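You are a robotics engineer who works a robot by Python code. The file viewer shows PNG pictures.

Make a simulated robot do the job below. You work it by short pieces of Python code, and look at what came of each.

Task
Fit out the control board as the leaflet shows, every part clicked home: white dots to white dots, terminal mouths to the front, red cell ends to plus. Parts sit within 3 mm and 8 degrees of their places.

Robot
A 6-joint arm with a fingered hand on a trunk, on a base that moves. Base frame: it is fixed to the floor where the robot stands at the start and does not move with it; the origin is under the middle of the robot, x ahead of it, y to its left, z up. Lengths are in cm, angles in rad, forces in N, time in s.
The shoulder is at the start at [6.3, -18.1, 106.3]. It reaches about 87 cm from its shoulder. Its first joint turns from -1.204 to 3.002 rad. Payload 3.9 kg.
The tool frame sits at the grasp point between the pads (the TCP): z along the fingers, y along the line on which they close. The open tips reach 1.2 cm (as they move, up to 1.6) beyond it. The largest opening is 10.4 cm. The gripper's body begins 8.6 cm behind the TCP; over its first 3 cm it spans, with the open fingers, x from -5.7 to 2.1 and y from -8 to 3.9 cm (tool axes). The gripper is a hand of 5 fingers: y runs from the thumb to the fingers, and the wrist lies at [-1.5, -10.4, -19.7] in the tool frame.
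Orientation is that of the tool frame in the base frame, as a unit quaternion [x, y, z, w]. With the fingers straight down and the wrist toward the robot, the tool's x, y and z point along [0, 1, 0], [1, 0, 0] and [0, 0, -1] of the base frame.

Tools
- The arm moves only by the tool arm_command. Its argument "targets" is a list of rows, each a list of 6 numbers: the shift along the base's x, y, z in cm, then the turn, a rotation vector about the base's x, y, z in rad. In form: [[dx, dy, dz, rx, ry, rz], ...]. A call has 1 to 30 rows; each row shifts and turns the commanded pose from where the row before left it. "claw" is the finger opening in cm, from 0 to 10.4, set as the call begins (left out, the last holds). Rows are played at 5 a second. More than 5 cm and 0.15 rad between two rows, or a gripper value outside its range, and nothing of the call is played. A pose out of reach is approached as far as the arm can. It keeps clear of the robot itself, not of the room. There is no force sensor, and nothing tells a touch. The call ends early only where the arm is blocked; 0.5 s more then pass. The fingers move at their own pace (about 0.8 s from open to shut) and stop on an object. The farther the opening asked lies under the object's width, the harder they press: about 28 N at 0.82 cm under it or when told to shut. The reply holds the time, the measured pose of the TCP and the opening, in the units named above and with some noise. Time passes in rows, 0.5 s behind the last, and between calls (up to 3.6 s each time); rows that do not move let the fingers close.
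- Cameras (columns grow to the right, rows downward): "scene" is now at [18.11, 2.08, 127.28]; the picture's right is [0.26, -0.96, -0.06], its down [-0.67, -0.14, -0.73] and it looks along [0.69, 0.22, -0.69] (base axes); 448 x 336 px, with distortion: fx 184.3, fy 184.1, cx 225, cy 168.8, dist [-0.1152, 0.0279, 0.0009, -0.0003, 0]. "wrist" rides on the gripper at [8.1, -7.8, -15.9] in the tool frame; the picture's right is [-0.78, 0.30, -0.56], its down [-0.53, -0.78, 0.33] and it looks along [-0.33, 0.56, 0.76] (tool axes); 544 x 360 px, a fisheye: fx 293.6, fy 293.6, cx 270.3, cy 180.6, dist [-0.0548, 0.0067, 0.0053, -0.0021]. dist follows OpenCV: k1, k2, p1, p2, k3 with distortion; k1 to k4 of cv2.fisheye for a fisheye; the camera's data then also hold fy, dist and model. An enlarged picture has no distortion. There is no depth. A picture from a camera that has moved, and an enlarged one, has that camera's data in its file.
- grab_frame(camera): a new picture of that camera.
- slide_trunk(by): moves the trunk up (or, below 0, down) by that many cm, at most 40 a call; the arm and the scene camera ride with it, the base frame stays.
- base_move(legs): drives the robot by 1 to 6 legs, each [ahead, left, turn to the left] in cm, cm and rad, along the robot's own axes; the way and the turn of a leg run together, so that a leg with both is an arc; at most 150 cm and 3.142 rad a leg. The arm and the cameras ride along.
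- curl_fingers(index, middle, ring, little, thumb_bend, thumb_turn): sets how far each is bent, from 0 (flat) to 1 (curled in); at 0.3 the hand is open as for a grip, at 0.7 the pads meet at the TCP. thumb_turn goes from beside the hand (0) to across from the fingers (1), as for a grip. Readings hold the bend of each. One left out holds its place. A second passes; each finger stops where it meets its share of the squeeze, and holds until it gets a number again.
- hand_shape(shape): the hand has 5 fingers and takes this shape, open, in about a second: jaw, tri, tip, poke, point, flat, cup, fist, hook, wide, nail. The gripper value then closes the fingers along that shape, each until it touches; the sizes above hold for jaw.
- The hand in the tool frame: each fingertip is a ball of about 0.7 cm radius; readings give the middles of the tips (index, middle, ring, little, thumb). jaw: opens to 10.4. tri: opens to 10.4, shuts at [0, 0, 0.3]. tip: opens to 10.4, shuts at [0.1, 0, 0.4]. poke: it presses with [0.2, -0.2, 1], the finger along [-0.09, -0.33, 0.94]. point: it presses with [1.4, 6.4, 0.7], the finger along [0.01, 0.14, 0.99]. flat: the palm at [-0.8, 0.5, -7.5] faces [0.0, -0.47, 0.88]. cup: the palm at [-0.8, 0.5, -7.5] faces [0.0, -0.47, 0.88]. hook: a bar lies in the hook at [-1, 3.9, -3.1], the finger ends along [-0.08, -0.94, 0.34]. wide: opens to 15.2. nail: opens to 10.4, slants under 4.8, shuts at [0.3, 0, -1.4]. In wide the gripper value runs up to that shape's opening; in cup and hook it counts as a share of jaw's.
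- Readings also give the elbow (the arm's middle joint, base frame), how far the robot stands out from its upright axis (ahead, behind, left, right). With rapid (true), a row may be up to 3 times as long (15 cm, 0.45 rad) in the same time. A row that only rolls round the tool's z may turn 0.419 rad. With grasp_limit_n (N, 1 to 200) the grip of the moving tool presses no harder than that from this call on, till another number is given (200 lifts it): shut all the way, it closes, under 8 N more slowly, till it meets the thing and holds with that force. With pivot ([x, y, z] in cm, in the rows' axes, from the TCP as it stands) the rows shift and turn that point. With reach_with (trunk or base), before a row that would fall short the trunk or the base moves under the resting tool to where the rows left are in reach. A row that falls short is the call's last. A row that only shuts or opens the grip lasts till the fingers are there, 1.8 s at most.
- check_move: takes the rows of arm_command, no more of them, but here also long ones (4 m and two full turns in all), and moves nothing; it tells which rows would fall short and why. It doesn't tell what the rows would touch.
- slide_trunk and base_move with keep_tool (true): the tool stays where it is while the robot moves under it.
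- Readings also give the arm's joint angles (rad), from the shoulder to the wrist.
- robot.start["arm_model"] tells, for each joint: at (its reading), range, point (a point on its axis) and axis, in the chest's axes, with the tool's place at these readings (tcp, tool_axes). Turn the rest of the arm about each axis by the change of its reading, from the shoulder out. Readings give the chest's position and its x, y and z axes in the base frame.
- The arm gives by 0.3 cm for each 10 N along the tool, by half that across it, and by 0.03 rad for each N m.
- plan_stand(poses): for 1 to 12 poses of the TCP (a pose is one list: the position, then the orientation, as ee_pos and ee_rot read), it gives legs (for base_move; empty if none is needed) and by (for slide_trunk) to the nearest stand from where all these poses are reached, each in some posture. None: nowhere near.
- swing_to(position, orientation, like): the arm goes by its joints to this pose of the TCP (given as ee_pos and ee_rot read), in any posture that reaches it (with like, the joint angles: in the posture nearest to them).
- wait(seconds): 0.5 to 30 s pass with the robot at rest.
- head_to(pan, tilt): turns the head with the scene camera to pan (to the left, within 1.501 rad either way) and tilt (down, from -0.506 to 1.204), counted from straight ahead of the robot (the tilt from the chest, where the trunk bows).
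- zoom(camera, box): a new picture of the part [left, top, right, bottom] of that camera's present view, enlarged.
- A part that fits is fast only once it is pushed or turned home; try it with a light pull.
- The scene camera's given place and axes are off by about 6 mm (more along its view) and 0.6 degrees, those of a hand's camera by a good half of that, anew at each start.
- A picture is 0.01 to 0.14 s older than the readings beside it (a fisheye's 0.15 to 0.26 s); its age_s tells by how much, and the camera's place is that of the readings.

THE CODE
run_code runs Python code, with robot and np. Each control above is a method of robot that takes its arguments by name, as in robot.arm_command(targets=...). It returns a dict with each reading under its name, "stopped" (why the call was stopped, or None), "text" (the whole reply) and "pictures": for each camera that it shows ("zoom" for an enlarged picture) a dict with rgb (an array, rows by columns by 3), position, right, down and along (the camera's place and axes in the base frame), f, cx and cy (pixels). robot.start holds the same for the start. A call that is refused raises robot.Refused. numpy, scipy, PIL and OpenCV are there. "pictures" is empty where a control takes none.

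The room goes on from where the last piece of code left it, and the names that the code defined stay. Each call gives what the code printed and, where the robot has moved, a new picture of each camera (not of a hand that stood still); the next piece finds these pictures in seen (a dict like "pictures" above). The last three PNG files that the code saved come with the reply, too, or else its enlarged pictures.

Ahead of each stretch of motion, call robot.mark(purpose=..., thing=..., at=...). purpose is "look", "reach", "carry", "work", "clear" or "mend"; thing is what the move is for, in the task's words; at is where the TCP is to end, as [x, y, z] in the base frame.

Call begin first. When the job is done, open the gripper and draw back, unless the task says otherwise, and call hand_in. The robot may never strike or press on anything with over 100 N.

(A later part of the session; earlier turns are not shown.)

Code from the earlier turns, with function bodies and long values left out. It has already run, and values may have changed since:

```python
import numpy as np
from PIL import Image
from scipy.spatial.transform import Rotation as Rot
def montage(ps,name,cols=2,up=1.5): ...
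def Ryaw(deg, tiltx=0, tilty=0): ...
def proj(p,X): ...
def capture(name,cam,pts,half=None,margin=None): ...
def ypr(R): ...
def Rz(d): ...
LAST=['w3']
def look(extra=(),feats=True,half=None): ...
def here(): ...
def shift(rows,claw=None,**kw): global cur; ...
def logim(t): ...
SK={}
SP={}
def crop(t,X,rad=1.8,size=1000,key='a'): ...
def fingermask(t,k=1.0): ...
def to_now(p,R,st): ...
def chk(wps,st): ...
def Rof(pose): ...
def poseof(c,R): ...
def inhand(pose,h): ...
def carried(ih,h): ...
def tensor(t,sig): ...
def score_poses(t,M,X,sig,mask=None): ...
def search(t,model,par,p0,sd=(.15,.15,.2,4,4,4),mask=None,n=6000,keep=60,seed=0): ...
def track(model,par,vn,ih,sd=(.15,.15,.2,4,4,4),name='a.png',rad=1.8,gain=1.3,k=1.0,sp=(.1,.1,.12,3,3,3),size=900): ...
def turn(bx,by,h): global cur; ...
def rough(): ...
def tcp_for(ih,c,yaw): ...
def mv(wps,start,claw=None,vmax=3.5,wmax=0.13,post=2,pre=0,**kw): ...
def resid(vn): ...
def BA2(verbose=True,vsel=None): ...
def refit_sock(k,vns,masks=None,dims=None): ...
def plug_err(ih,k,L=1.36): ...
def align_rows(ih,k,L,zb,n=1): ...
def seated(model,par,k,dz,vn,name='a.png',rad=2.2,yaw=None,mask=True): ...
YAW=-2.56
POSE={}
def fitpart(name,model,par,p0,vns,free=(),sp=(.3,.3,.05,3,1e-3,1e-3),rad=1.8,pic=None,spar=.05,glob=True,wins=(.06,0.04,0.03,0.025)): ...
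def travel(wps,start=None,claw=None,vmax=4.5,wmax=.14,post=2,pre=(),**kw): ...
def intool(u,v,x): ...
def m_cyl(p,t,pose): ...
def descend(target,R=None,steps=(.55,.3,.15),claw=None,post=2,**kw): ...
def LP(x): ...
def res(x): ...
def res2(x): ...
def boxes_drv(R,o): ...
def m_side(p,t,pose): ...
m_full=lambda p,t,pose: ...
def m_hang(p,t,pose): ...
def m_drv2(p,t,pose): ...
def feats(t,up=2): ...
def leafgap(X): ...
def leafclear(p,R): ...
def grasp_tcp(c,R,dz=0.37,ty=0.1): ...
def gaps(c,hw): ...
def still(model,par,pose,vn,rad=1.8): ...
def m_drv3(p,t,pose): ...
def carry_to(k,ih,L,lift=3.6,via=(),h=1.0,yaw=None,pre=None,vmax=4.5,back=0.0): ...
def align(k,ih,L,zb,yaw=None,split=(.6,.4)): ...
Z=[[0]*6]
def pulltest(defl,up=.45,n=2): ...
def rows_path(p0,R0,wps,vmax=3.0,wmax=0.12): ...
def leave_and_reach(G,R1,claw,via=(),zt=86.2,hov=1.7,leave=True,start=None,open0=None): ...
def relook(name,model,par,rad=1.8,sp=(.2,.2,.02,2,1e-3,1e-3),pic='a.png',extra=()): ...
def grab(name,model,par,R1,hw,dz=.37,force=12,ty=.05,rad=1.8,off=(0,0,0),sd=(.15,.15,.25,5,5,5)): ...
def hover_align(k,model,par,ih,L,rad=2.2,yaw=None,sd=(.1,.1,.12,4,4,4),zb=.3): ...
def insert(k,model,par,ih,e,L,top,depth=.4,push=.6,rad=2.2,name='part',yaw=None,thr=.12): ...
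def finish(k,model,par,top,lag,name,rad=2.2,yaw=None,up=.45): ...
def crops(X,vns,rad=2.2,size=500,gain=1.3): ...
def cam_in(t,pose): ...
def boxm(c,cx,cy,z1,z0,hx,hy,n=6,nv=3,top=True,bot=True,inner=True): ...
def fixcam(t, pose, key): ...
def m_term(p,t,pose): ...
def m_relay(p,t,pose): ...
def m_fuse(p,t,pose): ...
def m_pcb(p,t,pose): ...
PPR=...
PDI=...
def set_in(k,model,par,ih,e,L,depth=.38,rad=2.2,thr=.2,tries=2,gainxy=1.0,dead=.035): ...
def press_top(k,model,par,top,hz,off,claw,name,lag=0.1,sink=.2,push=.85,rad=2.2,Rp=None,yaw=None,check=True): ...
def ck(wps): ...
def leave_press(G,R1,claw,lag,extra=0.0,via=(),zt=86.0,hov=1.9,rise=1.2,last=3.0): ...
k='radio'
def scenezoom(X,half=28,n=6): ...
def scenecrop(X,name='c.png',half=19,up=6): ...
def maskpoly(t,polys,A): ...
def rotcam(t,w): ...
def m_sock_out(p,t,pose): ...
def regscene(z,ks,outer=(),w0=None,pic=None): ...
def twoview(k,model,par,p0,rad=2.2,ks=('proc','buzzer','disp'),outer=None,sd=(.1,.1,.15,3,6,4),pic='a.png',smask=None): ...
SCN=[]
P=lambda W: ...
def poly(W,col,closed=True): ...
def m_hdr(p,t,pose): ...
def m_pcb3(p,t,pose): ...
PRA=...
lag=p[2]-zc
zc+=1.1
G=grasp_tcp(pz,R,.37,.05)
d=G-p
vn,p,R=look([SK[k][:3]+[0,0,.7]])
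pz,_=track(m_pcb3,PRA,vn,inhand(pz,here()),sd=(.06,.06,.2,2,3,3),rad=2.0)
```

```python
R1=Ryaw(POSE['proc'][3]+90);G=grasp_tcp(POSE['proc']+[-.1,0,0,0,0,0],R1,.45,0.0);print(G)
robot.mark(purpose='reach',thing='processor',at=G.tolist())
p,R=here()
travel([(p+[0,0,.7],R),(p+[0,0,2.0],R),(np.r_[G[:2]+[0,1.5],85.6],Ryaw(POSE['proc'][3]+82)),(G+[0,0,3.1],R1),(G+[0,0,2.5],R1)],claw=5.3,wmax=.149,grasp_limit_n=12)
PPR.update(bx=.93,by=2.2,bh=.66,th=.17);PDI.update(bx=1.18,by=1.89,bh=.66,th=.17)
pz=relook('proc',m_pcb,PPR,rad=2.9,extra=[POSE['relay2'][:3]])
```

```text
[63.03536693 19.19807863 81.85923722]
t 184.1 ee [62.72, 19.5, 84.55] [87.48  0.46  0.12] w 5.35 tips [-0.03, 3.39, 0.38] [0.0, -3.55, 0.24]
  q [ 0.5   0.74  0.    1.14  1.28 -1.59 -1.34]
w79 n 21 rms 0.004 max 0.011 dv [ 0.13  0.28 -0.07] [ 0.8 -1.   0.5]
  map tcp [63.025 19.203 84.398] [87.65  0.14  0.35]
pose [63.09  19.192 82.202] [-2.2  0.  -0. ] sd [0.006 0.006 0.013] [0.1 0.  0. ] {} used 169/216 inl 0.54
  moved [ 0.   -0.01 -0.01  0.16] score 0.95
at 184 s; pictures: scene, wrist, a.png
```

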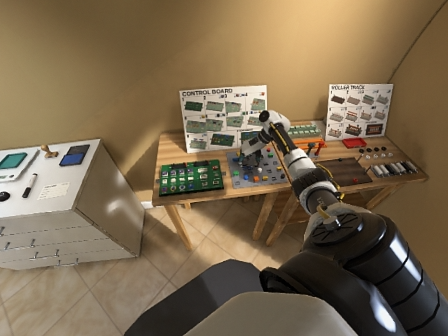

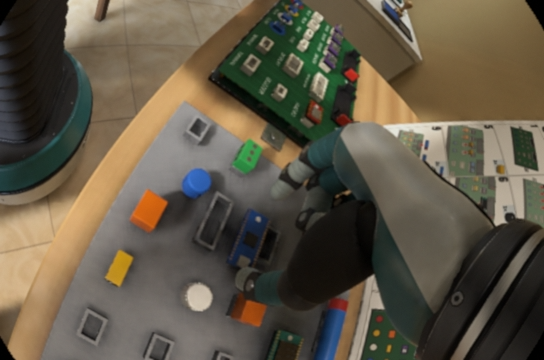

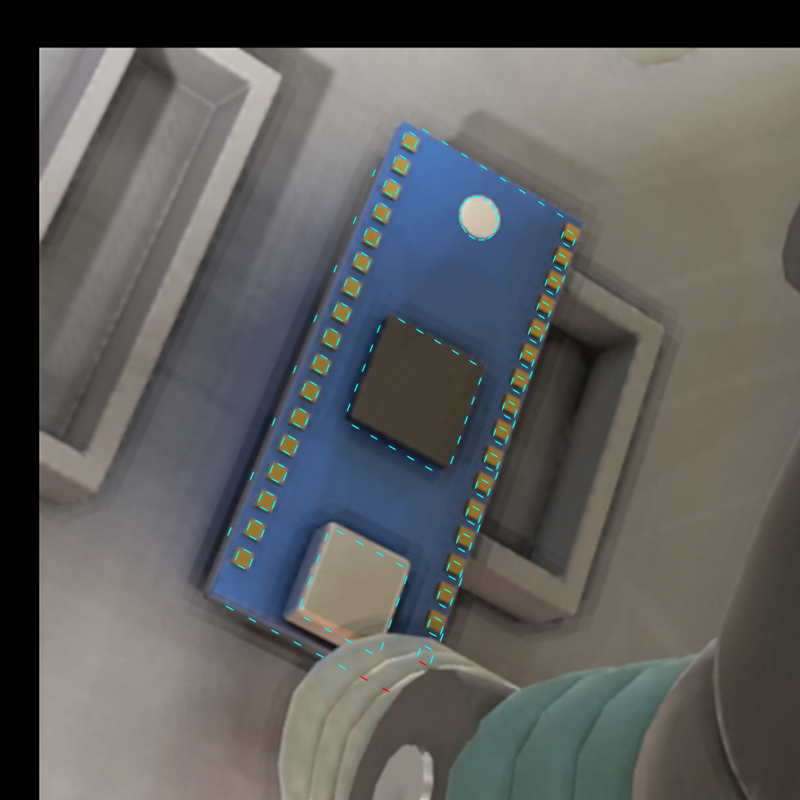

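```python
fr=('hx','hy','dy','px','p0','cy','cz','cx','ch','uy','uz','ux','uh')
pz,PPR=fitpart('proc',m_pcb,PPR,POSE['proc'],['w79','w33','w1','w16'],free=fr,sp=(.3,.3,.1,3,3,5),spar=.1,rad=2.9,pic='b.png',wins=(.08,.06,.04,.03,.025),glob=False)
pz,PDI=fitpart('disp',m_pcb,PDI,POSE['disp'],['w60','w52','w1','w16'],free=fr[:9],sp=(.3,.3,.1,3,3,5),spar=.1,rad=2.9,pic='c.png',wins=(.08,.06,.04,.03,.025),glob=False)
z=scenezoom([63.3,18.5,83],19,2);Image.fromarray(z['rgb'].astype(np.uint8)).resize((896,666),Image.BICUBIC).save('a.png')
```

```text
proc pose [63.068 19.196 82.246] [-2.7 -0.5 -6. ] sd [0.001 0.002 0.003] [0.  0.1 0.2] {'hx': 0.998, 'hy': 2.294, 'dy': 1.801, 'px': 0.877, 'p0': 2.102, 'cy': 0.002, 'cz': 0.132, 'cx': 0.496, 'ch': 0.501, 'uy': -1.838, 'uz': 0.362, 'ux': 0.39, 'uh': 0.375} used 851/864 inl 0.92
disp pose [68.689 11.653 82.246] [-2.4 -0.1  0.4] sd [0.001 0.002 0.003] [0.  0.1 0.1] {'hx': 1.293, 'hy': 1.985, 'dy': 1.616, 'px': 1.178, 'p0': 1.787, 'cy': -0.3, 'cz': 0.2, 'cx': 0.939, 'ch': 1.543} used 725/736 inl 0.87
at 184 s; pictures: b.png, c.png, a.png
```

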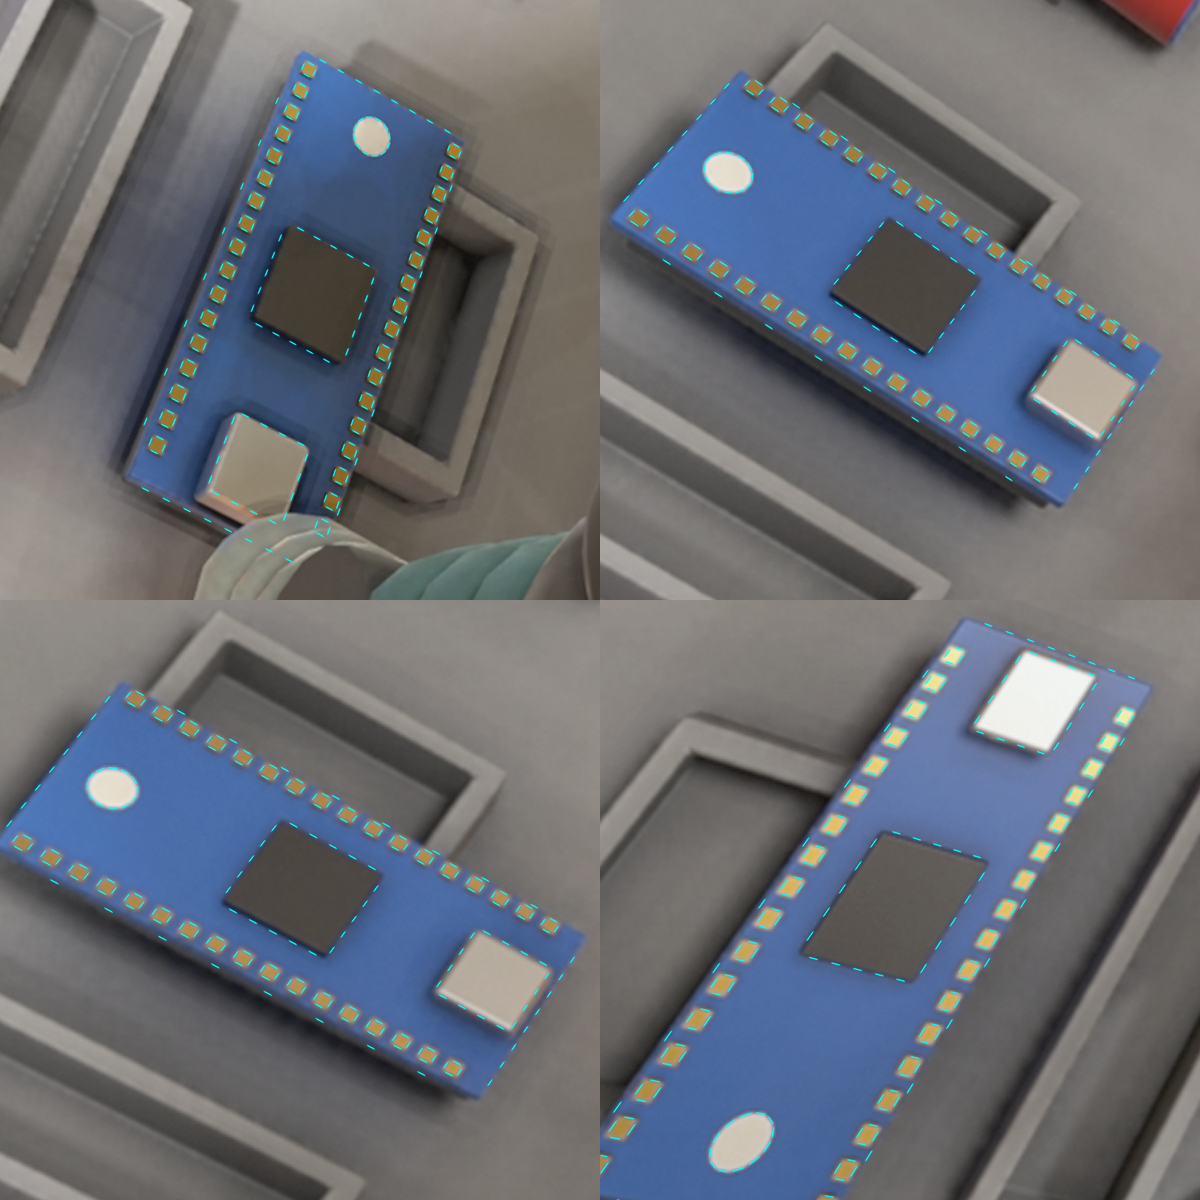

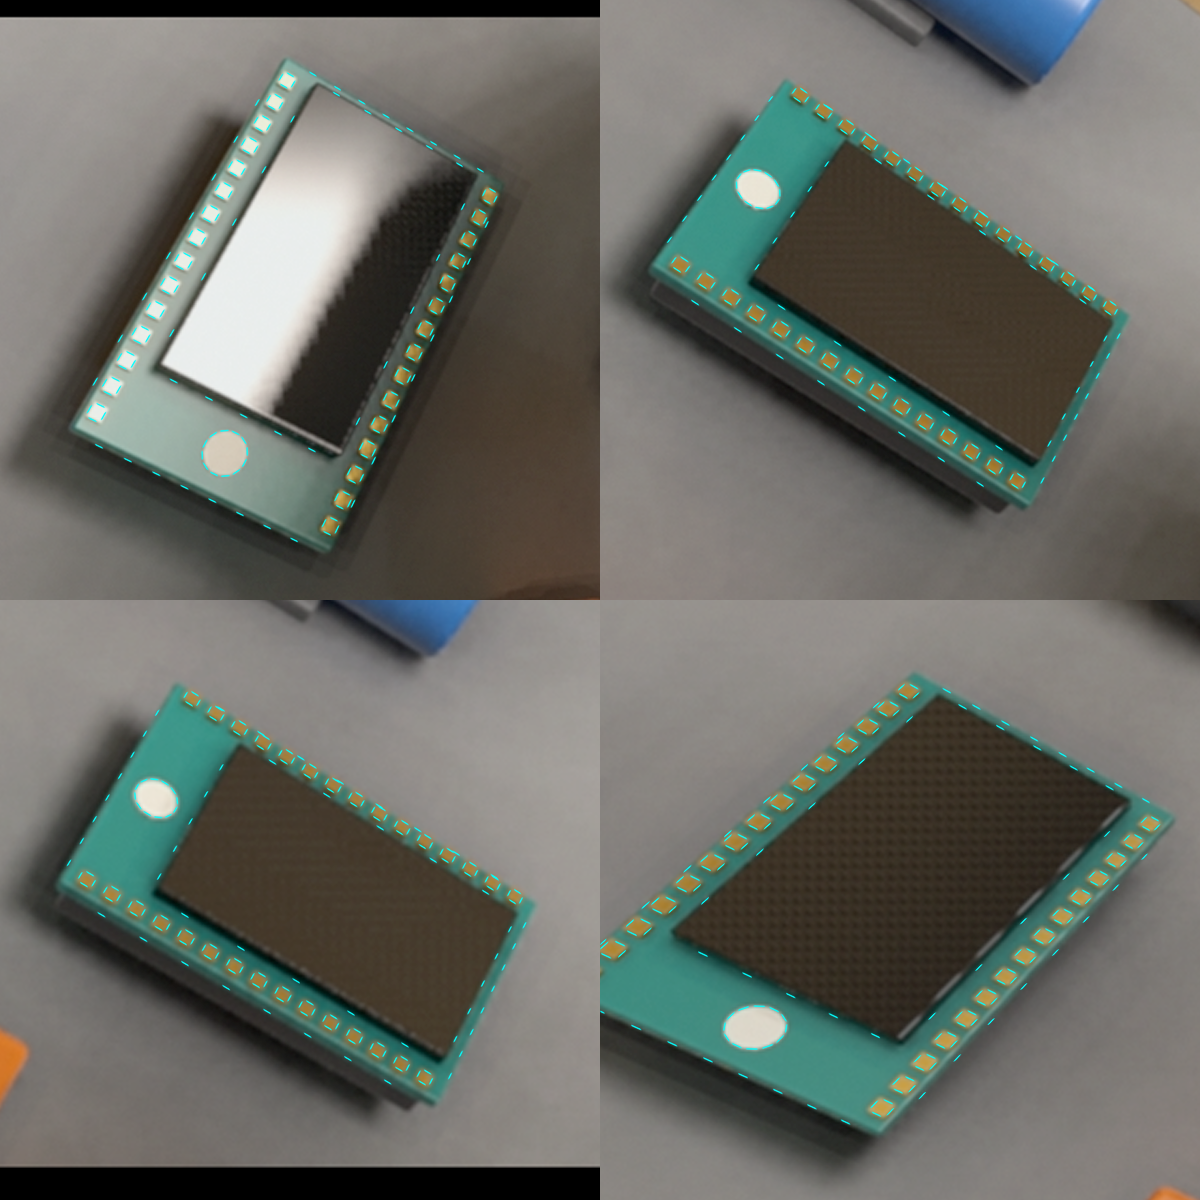

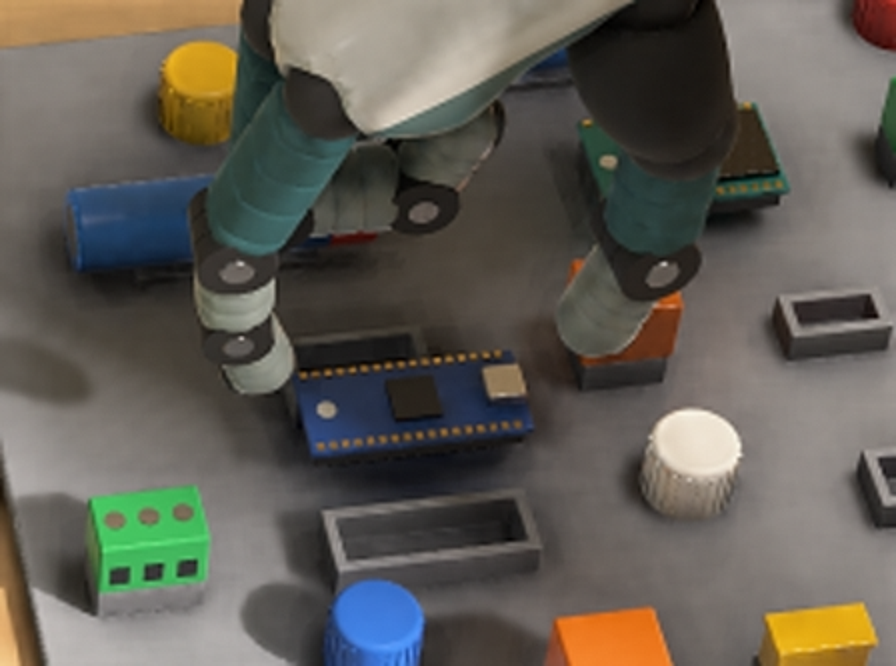

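```python
R1=Rof(POSE['proc'])@Ryaw(90);print(ypr(R1))
IH=grab('proc',m_pcb,PPR,R1,PPR['hy'],dz=.45,ty=-.05,rad=2.9)
capture(LAST[0],'wrist',[POSE['relay2'][:3]])
```

```text
[87.27 -5.99 -0.5 ]
t 185.4 ee [62.85, 19.43, 82.08] [86.97 -5.6  -0.95] w 5.35 tips [-0.03, 3.39, 0.38] [0.0, -3.55, 0.24]
w80 n 21 rms 0.003 max 0.007 dv [ 0.02  0.28 -0.15] [-1.  -2.1 -1.1]
  map tcp [63.174 19.159 81.865] [87.27 -5.96 -0.87]
  part in tool [0.11 0.03 0.06] gap index 0.36 thumb 0.54
  off [ 0.06 -0.09 -0.04]
  still? score 0.97 best 1.18 shift [ 0.   -0.01  0.   -0.06 -0.2  -0.31]
t 186.7 ee [62.85, 19.4, 82.09] [86.97 -5.6  -0.95] w 3.94 tips [0.11, 2.61, 0.35] [0.06, -2.68, 0.36]
w81 n 20 rms 0.003 max 0.008 dv [ 0.04  0.27 -0.16] [-1.4 -1.8 -1.5]
  map tcp [63.181 19.123 81.898] [87.26 -5.97 -0.93]
  search [63.05 19.19 82.39 -3.28 -0.26 -4.91] 1.147
pose [63.079 19.203 82.364] [-3.1 -0.1 -4.5] sd [0.01  0.008 0.015] [0.1 0.1 0.1] {} used 186/216 inl 0.86
  in hand [ 0.057  0.07  -0.475] moved [-0.01   0.042 -0.085] [-0.4  1.5  0.4]
at 187 s; pictures: scene, wrist, a.png
```

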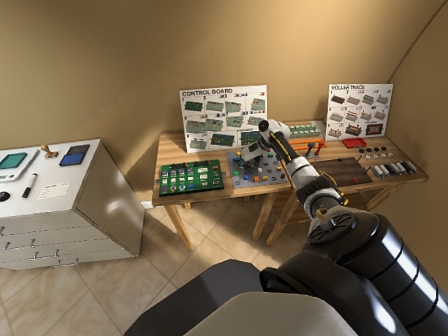

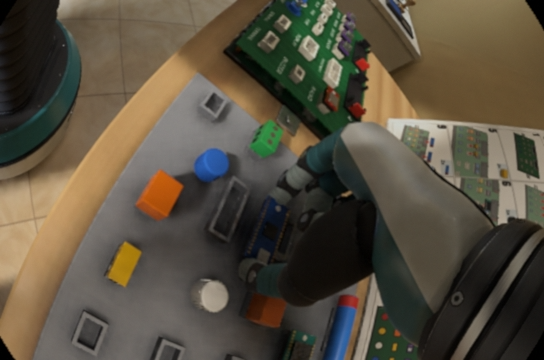

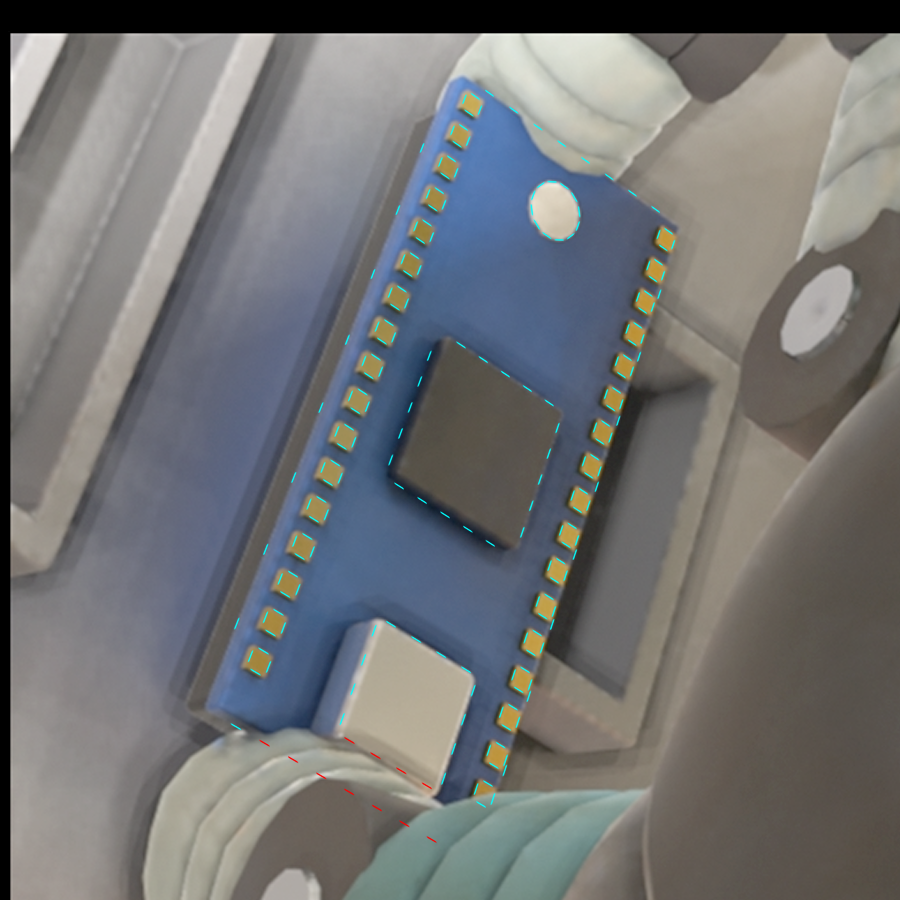

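```python
k='proc';L=1.3
robot.mark(purpose='carry',thing='processor',at=tcp_for(IH,SK[k][:3]+[0,0,.9],YAW)[0].tolist())
carry_to(k,IH,L,lift=3.4,h=.9)
pz=twoview(k,m_pcb,PPR,carried(IH,here()) if False else np.r_[SK[k][:2],SK[k][2]+L+.9,YAW,0,0],rad=2.9,ks=('buzzer','disp'),outer=['proc'],sd=(.15,.15,.15,2,3,4))
IH=inhand(pz,here());print(IH[0]);e,pz=plug_err(IH,k,L)
```

```text
t 189.5 ee [65.0, 40.04, 84.69] [87.47 -0.78 -0.82] w 3.86 tips [0.11, 2.61, 0.35] [0.06, -2.68, 0.36]
  q [ 0.68  0.29  0.    1.15  0.82 -1.57 -1.16]
w82 n 19 rms 0.003 max 0.010 dv [-0.06  0.24 -0.12] [-2.7 -3.3  0.4]
  map tcp [65.371 39.75  84.498] [87.76 -1.35 -0.79]
pose [65.281 39.801 85.112] [-2.  -2.4  0.6] sd [0.009 0.008 0.016] [0.1 0.1 0.1] {} used 201/216 inl 0.69
scene reg [  3.82  -7.78 -13.33] n 115 inl 0.90
pose [65.298 39.816 85.084] [-1.9 -2.3  0.6] sd [0.003 0.002 0.005] [0.  0.1 0.1] {} used 396/432 inl 0.64
  rel. socket [-0.102  0.068  2.388] score 1.20
[ 0.06112092  0.05559162 -0.58860074]
  plug bottom to socket top [ 0.113 -0.021 -1.089] yaw err -0.6 tilt [-2.3  0.6]
at 190 s; pictures: scene, wrist, a.png
```

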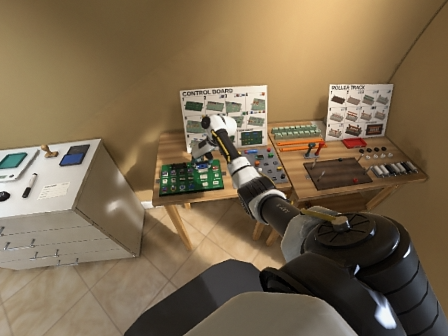

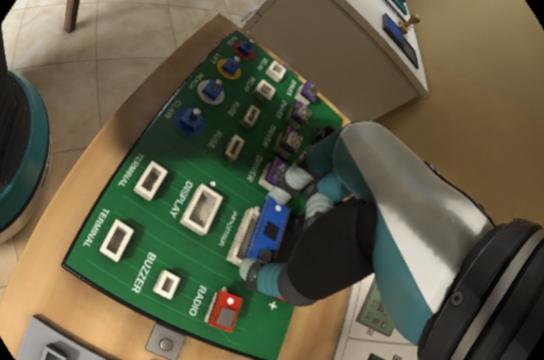

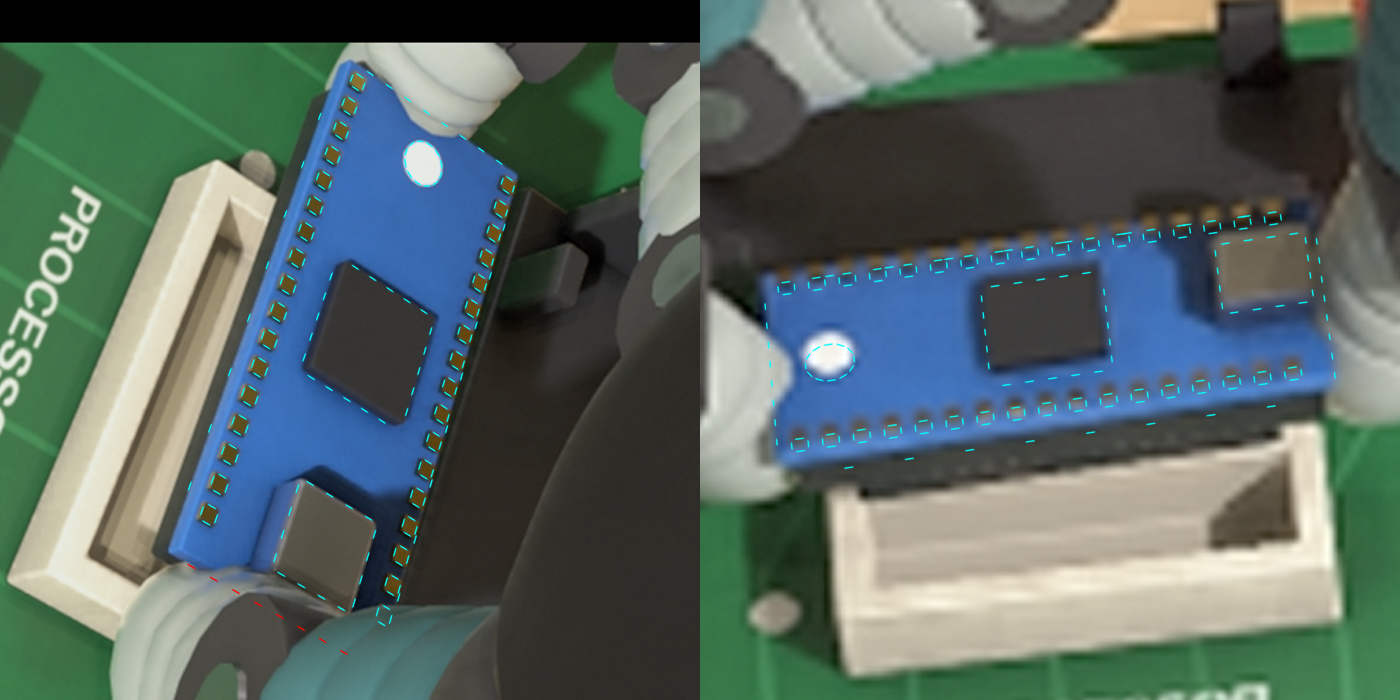

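```python
rows=align(k,IH,L,.2);rows[0][0]-=.05
shift(rows+Z*3)
pz=twoview(k,m_pcb,PPR,np.r_[SK[k][:2],SK[k][2]+L+.3,YAW,0,0],rad=2.9,ks=('buzzer','disp'),outer=['proc'],sd=(.08,.08,.1,1,1,2))
IH=inhand(pz,here());print(IH[0]);e,pz=plug_err(IH,k,L)
```

```text
t 190.6 ee [65.11, 39.81, 83.56] [86.81 -1.53  1.22] w 3.86 tips [0.11, 2.61, 0.35] [0.06, -2.68, 0.36]
w83 n 19 rms 0.005 max 0.020 dv [ 0.07  0.23 -0.22] [-0.7 -1.3 -2.2]
  map tcp [65.378 39.606 83.531] [86.93 -1.98  1.29]
pose [65.285 39.619 84.158] [-2.8 -0.2  1.6] sd [0.009 0.008 0.015] [0.1 0.1 0.1] {} used 198/216 inl 0.73
scene reg [  3.56  -7.76 -12.94] n 113 inl 0.90
pose [65.299 39.63  84.144] [-2.9 -0.1  1.3] sd [0.003 0.002 0.005] [0.1 0.1 0.1] {} used 410/432 inl 0.73
  rel. socket [-0.093 -0.118  1.447] score 1.18
[ 0.06005462  0.03445151 -0.61416412]
  plug bottom to socket top [ 0.127  0.117 -0.148] yaw err 0.3 tilt [-0.1  1.3]
at 191 s; pictures: scene, wrist, a.png
```

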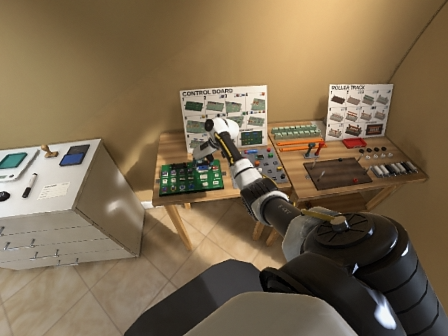

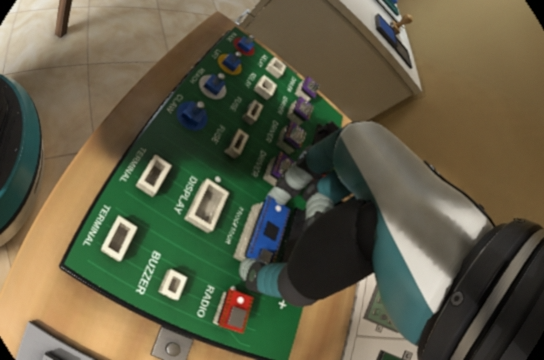

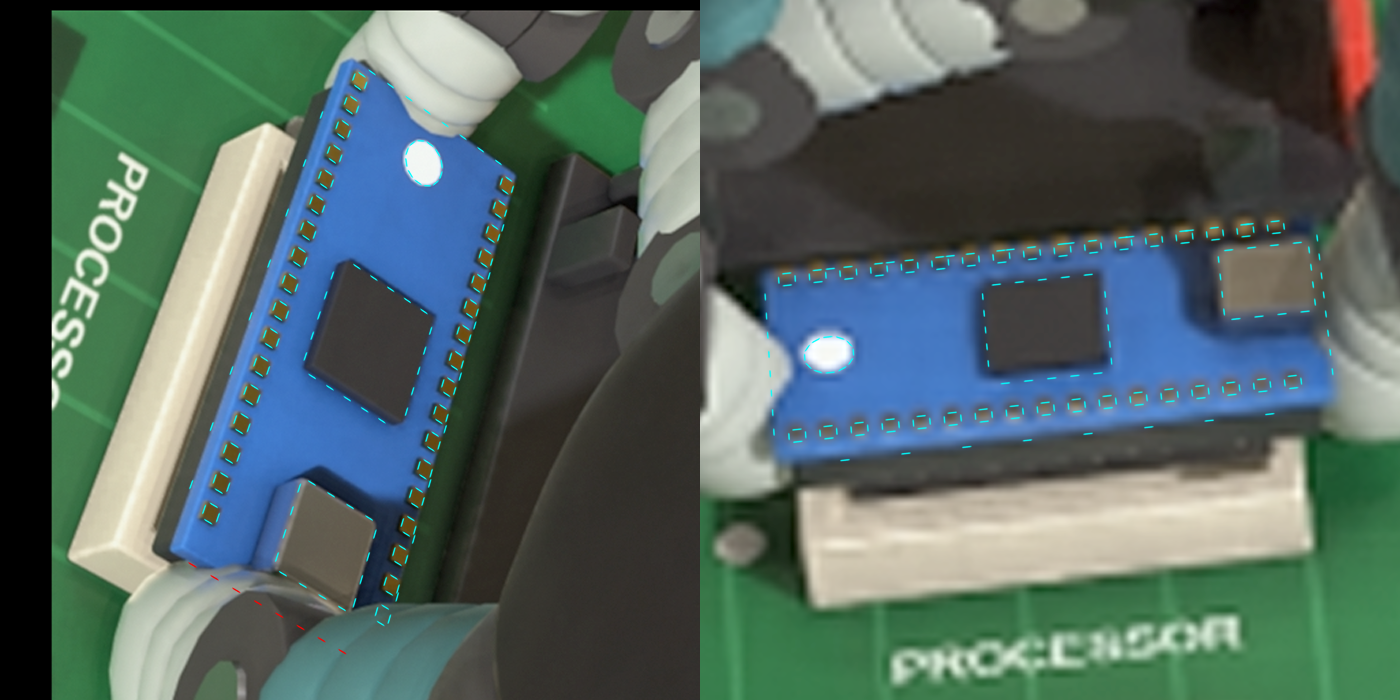

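```python
rows=align(k,IH,L,.14,split=(1.0,));print(np.round(rows,3))
shift(rows+Z*3)
pz=twoview(k,m_pcb,PPR,np.r_[SK[k][:2],SK[k][2]+L+.15,YAW,0,0],rad=2.9,ks=('buzzer','disp'),outer=['proc'],sd=(.08,.08,.1,1,1,2))
IH=inhand(pz,here());print(IH[0]);e,pz=plug_err(IH,k,L)
```

```text
[[ 0.112  0.116 -0.006  0.003 -0.022  0.006]]
t 191.5 ee [65.3, 40.0, 83.64] [87.17 -2.9   1.42] w 3.86 tips [0.11, 2.61, 0.35] [0.06, -2.68, 0.36]
w84 n 19 rms 0.004 max 0.021 dv [ 0.    0.12 -0.07] [-0.2 -3.3 -1. ]
  map tcp [65.467 39.801 83.54 ] [87.51 -3.27  1.57]
pose [65.382 39.821 84.142] [-2.4  0.4  4.7] sd [0.01  0.009 0.016] [0.1 0.1 0.1] {} used 198/216 inl 0.71
scene reg [  3.71  -7.75 -13.25] n 113 inl 0.88
pose [65.383 39.819 84.148] [-2.5  0.3  4.5] sd [0.003 0.002 0.005] [0.1 0.1 0.1] {} used 410/432 inl 0.69
  rel. socket [-0.017  0.075  1.451] score 1.18
[ 0.05069678  0.03313193 -0.61045269]
  plug bottom to socket top [ 0.116 -0.082 -0.155] yaw err -0.1 tilt [0.3 4.5]
at 192 s; pictures: scene, wrist, a.png
```

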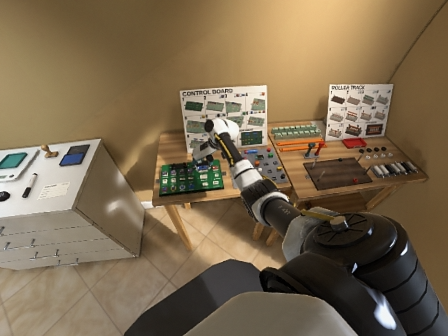

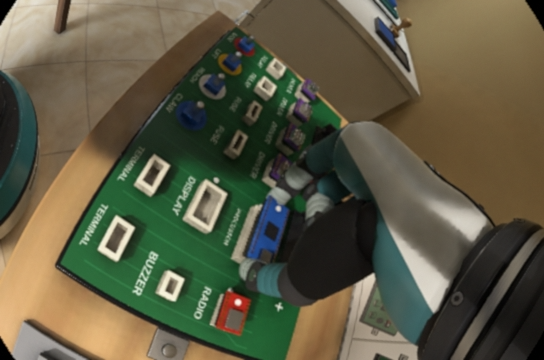

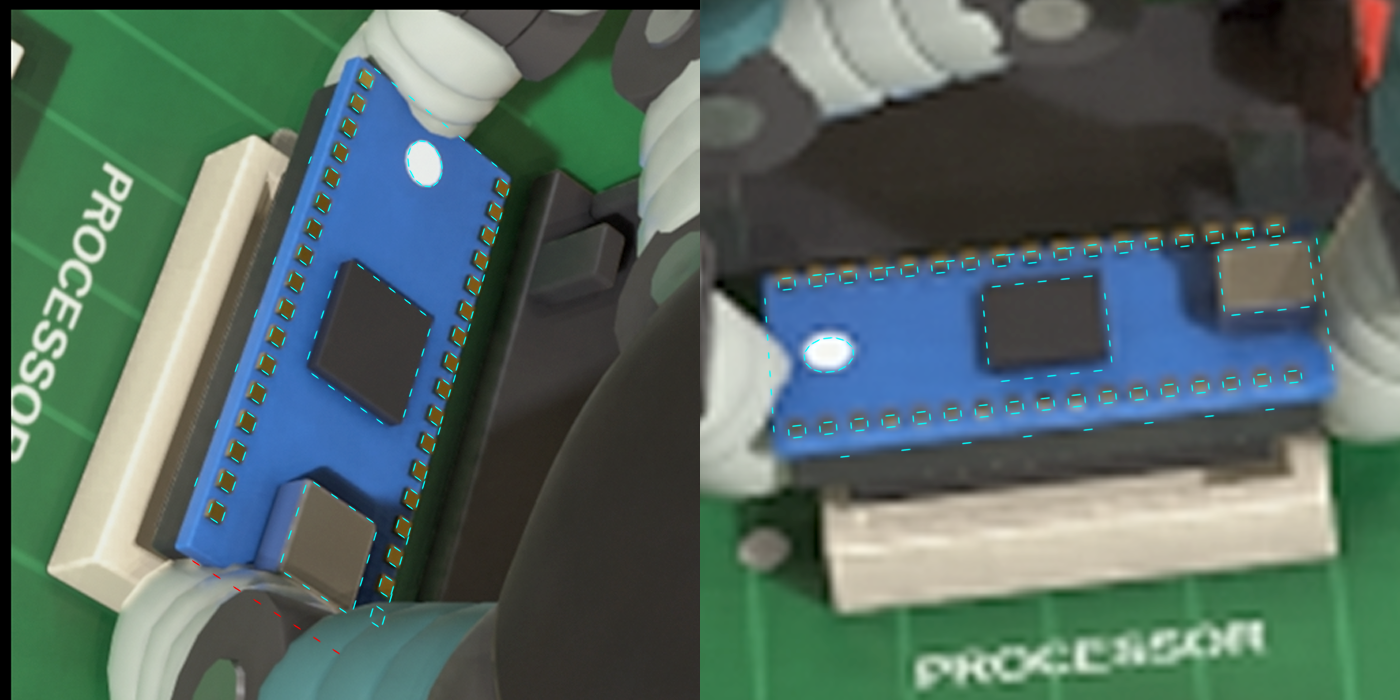

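```python
cur=robot.wait(seconds=0.5)
pz=twoview(k,m_pcb,PPR,pz,rad=2.9,ks=('buzzer','disp'),outer=['proc'],sd=(.05,.05,.05,1,1,3))
IH=inhand(pz,here());print(IH[0]);e,pz=plug_err(IH,k,L)
ts=SCN[-1][1];im,A=crop(ts,SK[k][:3]+[0,0,.3],2.6,1400);im=(255*(im/255.)**(1/1.6)).astype(np.uint8);im0=im.copy()
P=lambda W:proj(ts,np.array(W))@A[:,:2].T+A[:,2]
poly([SK[k][:3]+Rz(YAW)@[a*.35,b*1.8,0] for a,b in((1,1),(1,-1),(-1,-1),(-1,1))],(0,255,255))
Rp=Rof(pz)
for Lx,col in((1.3,(255,255,0)),):
    poly([pz[:3]+Rp@[-.3,a*1.75,-b] for a,b in((1,.69),(1,Lx),(-1,Lx),(-1,.69))],col)
montage([im0[450:950],im[450:950]],'b.png',1,1)
```

```text
w85 n 19 rms 0.004 max 0.020 dv [-0.    0.11 -0.07] [-0.4 -3.  -1. ]
  map tcp [65.475 39.8   83.544] [87.49 -3.28  1.58]
pose [65.389 39.812 84.156] [-2.4  0.4  5.1] sd [0.01  0.009 0.016] [0.1 0.1 0.1] {} used 199/216 inl 0.70
scene reg [  3.64  -7.68 -13.18] n 114 inl 0.86
pose [65.398 39.818 84.148] [-2.5  0.3  5. ] sd [0.003 0.002 0.005] [0.1 0.1 0.1] {} used 411/432 inl 0.73
  rel. socket [-0.002  0.075  1.452] score 1.20
[ 0.04334086  0.03263868 -0.60732832]
  plug bottom to socket top [ 0.111 -0.082 -0.157] yaw err -0.1 tilt [0.3 5. ]
at 192 s; pictures: scene, wrist, a.png, b.png
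```

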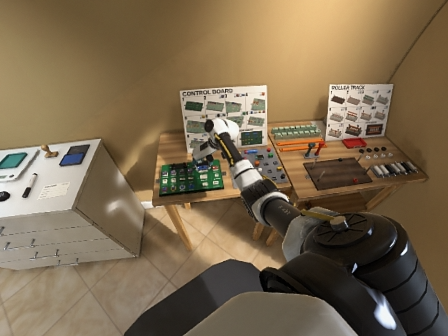

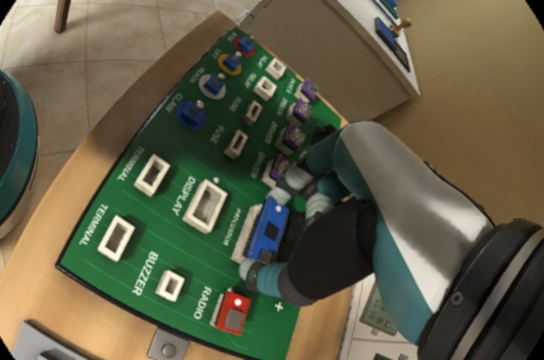

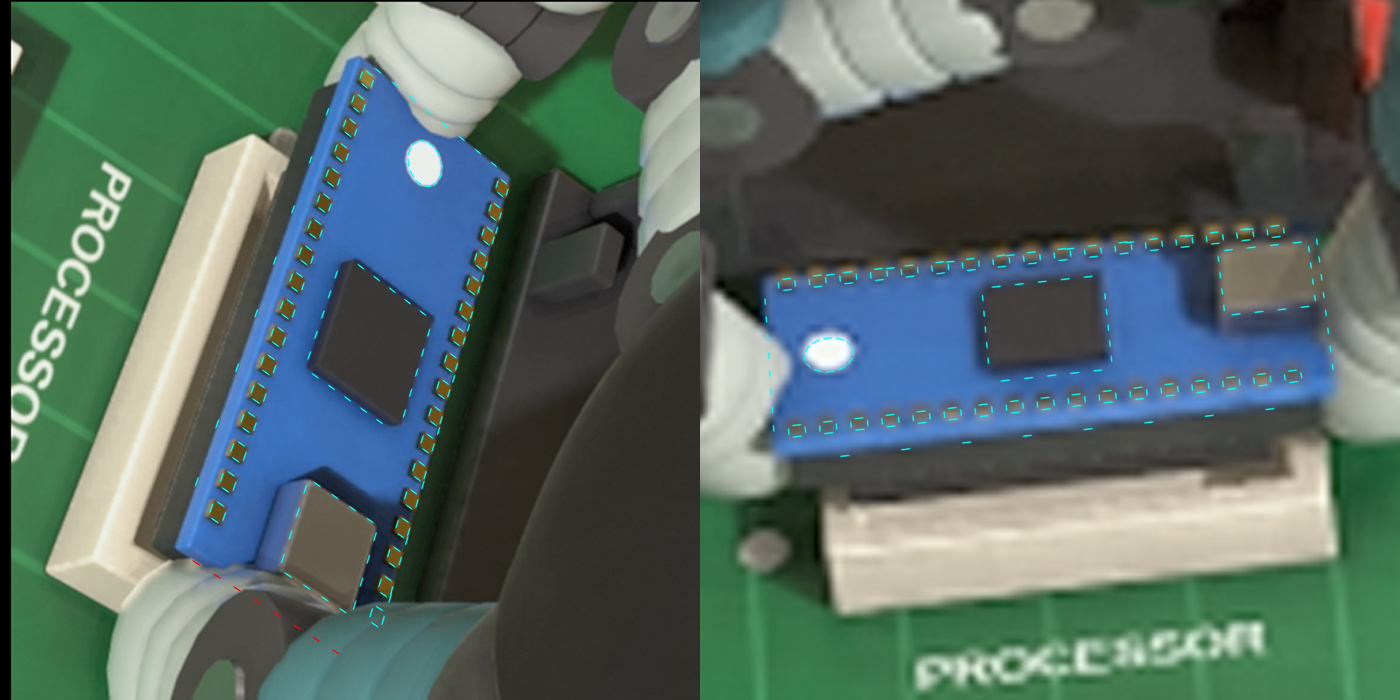

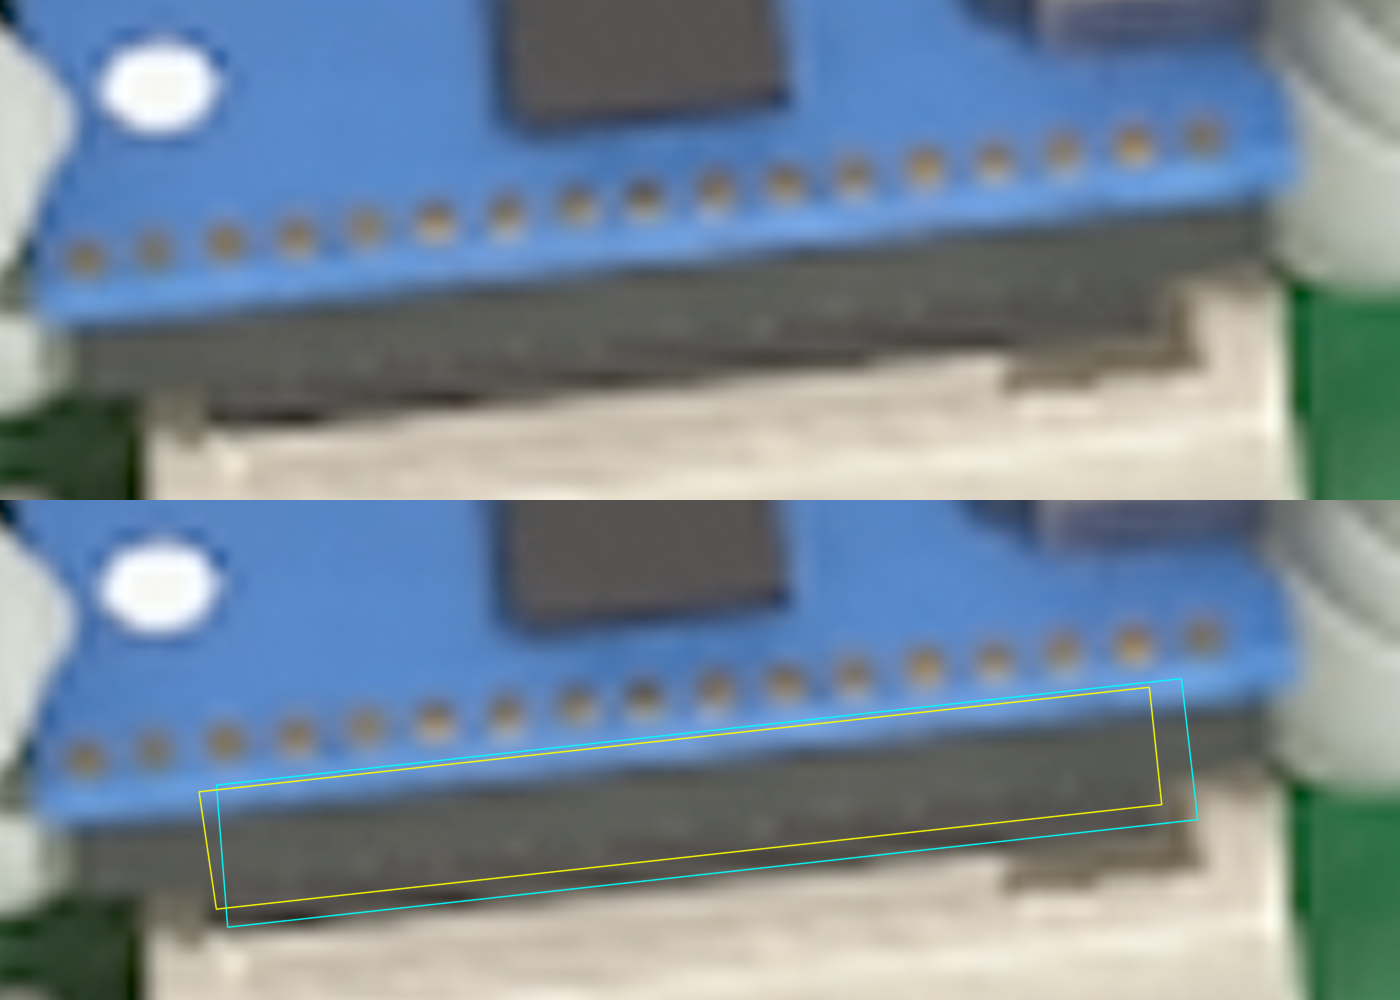

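```python
L=1.45
p,R=here();tp,tR=tcp_for(IH,SK[k][:3]+[0,0.02,L],YAW);d=tp-p;rv=Rot.from_matrix(tR@R.T).as_rotvec();print(d,np.degrees(rv))
shift([[0,0,.18],np.r_[d[:2],0,rv],[0,0,0],[0,0,-.2],[0,0,-.2]]+Z*2);zc=p[2]-.22
pz=twoview(k,m_pcb,PPR,np.r_[SK[k][:2],SK[k][2]+L-.15,YAW,0,0],rad=2.9,ks=('buzzer','disp'),outer=['proc'],sd=(.08,.08,.1,1,1,3))
IH=inhand(pz,here());print(IH[0],'lag',here()[0][2]-zc);e,pz=plug_err(IH,k,L)
```

```text
[ 0.050736   -0.05835994  0.00698685] [-0.34927713 -4.96695746 -0.0964382 ]
t 193.6 ee [65.25, 39.78, 83.43] [87.33 -8.06  1.19] w 3.86 tips [0.11, 2.61, 0.35] [0.06, -2.68, 0.36]
w86 n 19 rms 0.004 max 0.018 dv [ 0.11  0.34 -0.12] [-1.4 -2.5 -1.5]
  map tcp [65.617 39.676 83.397] [87.62 -8.47  1.19]
pose [65.414 39.712 84.028] [ -2.3  -0.7 -11. ] sd [0.011 0.008 0.014] [0.1 0.1 0.1] {} used 207/216 inl 0.68
scene reg [  3.67  -7.72 -13.2 ] n 113 inl 0.87
pose [65.419 39.715 84.028] [ -2.4  -0.8 -11.3] sd [0.004 0.002 0.005] [0.1 0.1 0.1] {} used 419/432 inl 0.79
  rel. socket [ 0.023 -0.028  1.332] score 1.18
[ 0.1058083   0.0473323  -0.65324276] lag 0.0730958217063602
  plug bottom to socket top [-0.307  0.049  0.089] yaw err -0.1 tilt [ -0.8 -11.3]
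at 194 s; pictures: scene, wrist, a.png
```

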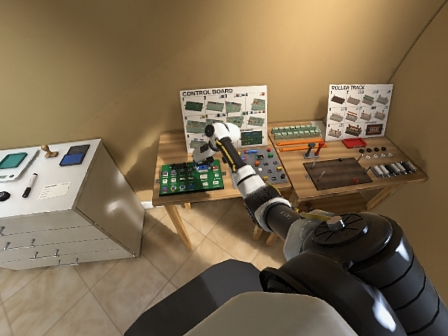

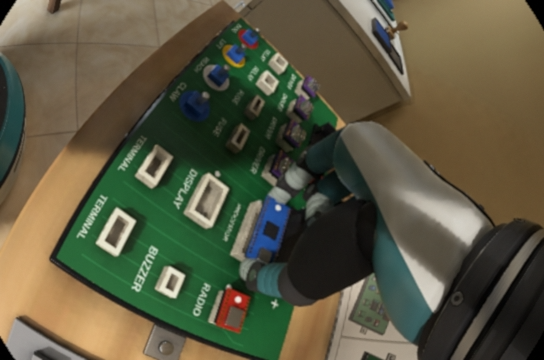

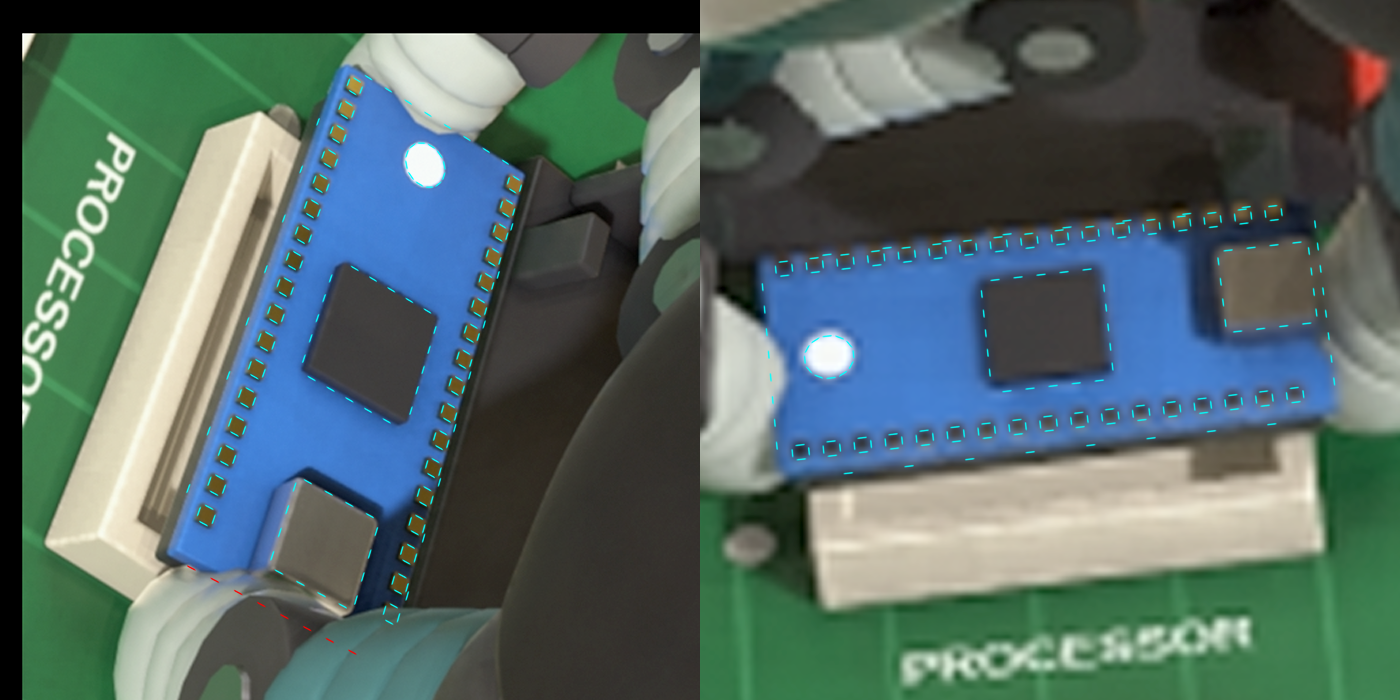

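```python
robot.mark(purpose='mend',thing='processor',at=[65.45,39.7,83.65])
shift([[0,0,.35],np.r_[-.15,0.0,0,0,np.radians(4),0]]+Z*3)
pz=twoview(k,m_pcb,PPR,np.r_[SK[k][:2],SK[k][2]+L+.1,YAW,0,-6],rad=2.9,ks=('buzzer','disp'),outer=['proc'],sd=(.1,.08,.1,1,1,5))
IH=inhand(pz,here());print(IH[0],'roll in hand',pz[5]-ypr(here()[1])[1]);e,pz=plug_err(IH,k,L)
def plugview(pz,Lx=1.45,hx=.3,hy=1.75,name='b.png',rad=2.6):
    global im,P
    ts=SCN[-1][1];im,A=crop(ts,SK[k][:3]+[0,0,.3],rad,1400);im=(255*(im/255.)**(1/1.6)).astype(np.uint8);im0=im.copy()
    P=lambda W:proj(ts,np.array(W))@A[:,:2].T+A[:,2]
    poly([SK[k][:3]+Rz(YAW)@[a*(SP[k]['hx']-.3),b*(SP[k]['hy']-.3),0] for a,b in((1,1),(1,-1),(-1,-1),(-1,1))],(0,255,255))
    poly([pz[:3]+Rof(pz)@[-hx,a*hy,-b] for a,b in((1,.69),(1,Lx),(-1,Lx),(-1,.69))],(255,255,0))
    montage([im0[450:1000],im[450:1000]],name,1,1)
plugview(pz)
```

```text
t 194.7 ee [65.29, 39.92, 83.87] [87.18 -3.93  1.39] w 3.9 tips [0.11, 2.61, 0.35] [0.1, -2.71, 0.34]
w87 n 19 rms 0.004 max 0.018 dv [-0.01  0.26 -0.04] [-1.8 -1.2  0.3]
  map tcp [65.563 39.75  83.692] [87.51 -4.33  1.46]
pose [65.414 39.775 84.331] [-3.  -0.3 -2.2] sd [0.01  0.008 0.015] [0.1 0.1 0.1] {} used 202/216 inl 0.70
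scene reg [  3.53  -7.85 -12.98] n 114 inl 0.89
pose [65.386 39.751 84.376] [-3.1 -0.6 -2.3] sd [0.003 0.002 0.005] [0.  0.1 0.1] {} used 416/432 inl 0.84
  rel. socket [-0.011  0.007  1.68 ] score 1.23
[ 0.1255677   0.01372655 -0.69590439] roll in hand 2.030781489002629
  plug bottom to socket top [-0.048  0.008 -0.231] yaw err 0.6 tilt [-0.6 -2.3]
at 195 s; pictures: scene, wrist, a.png, b.png
```

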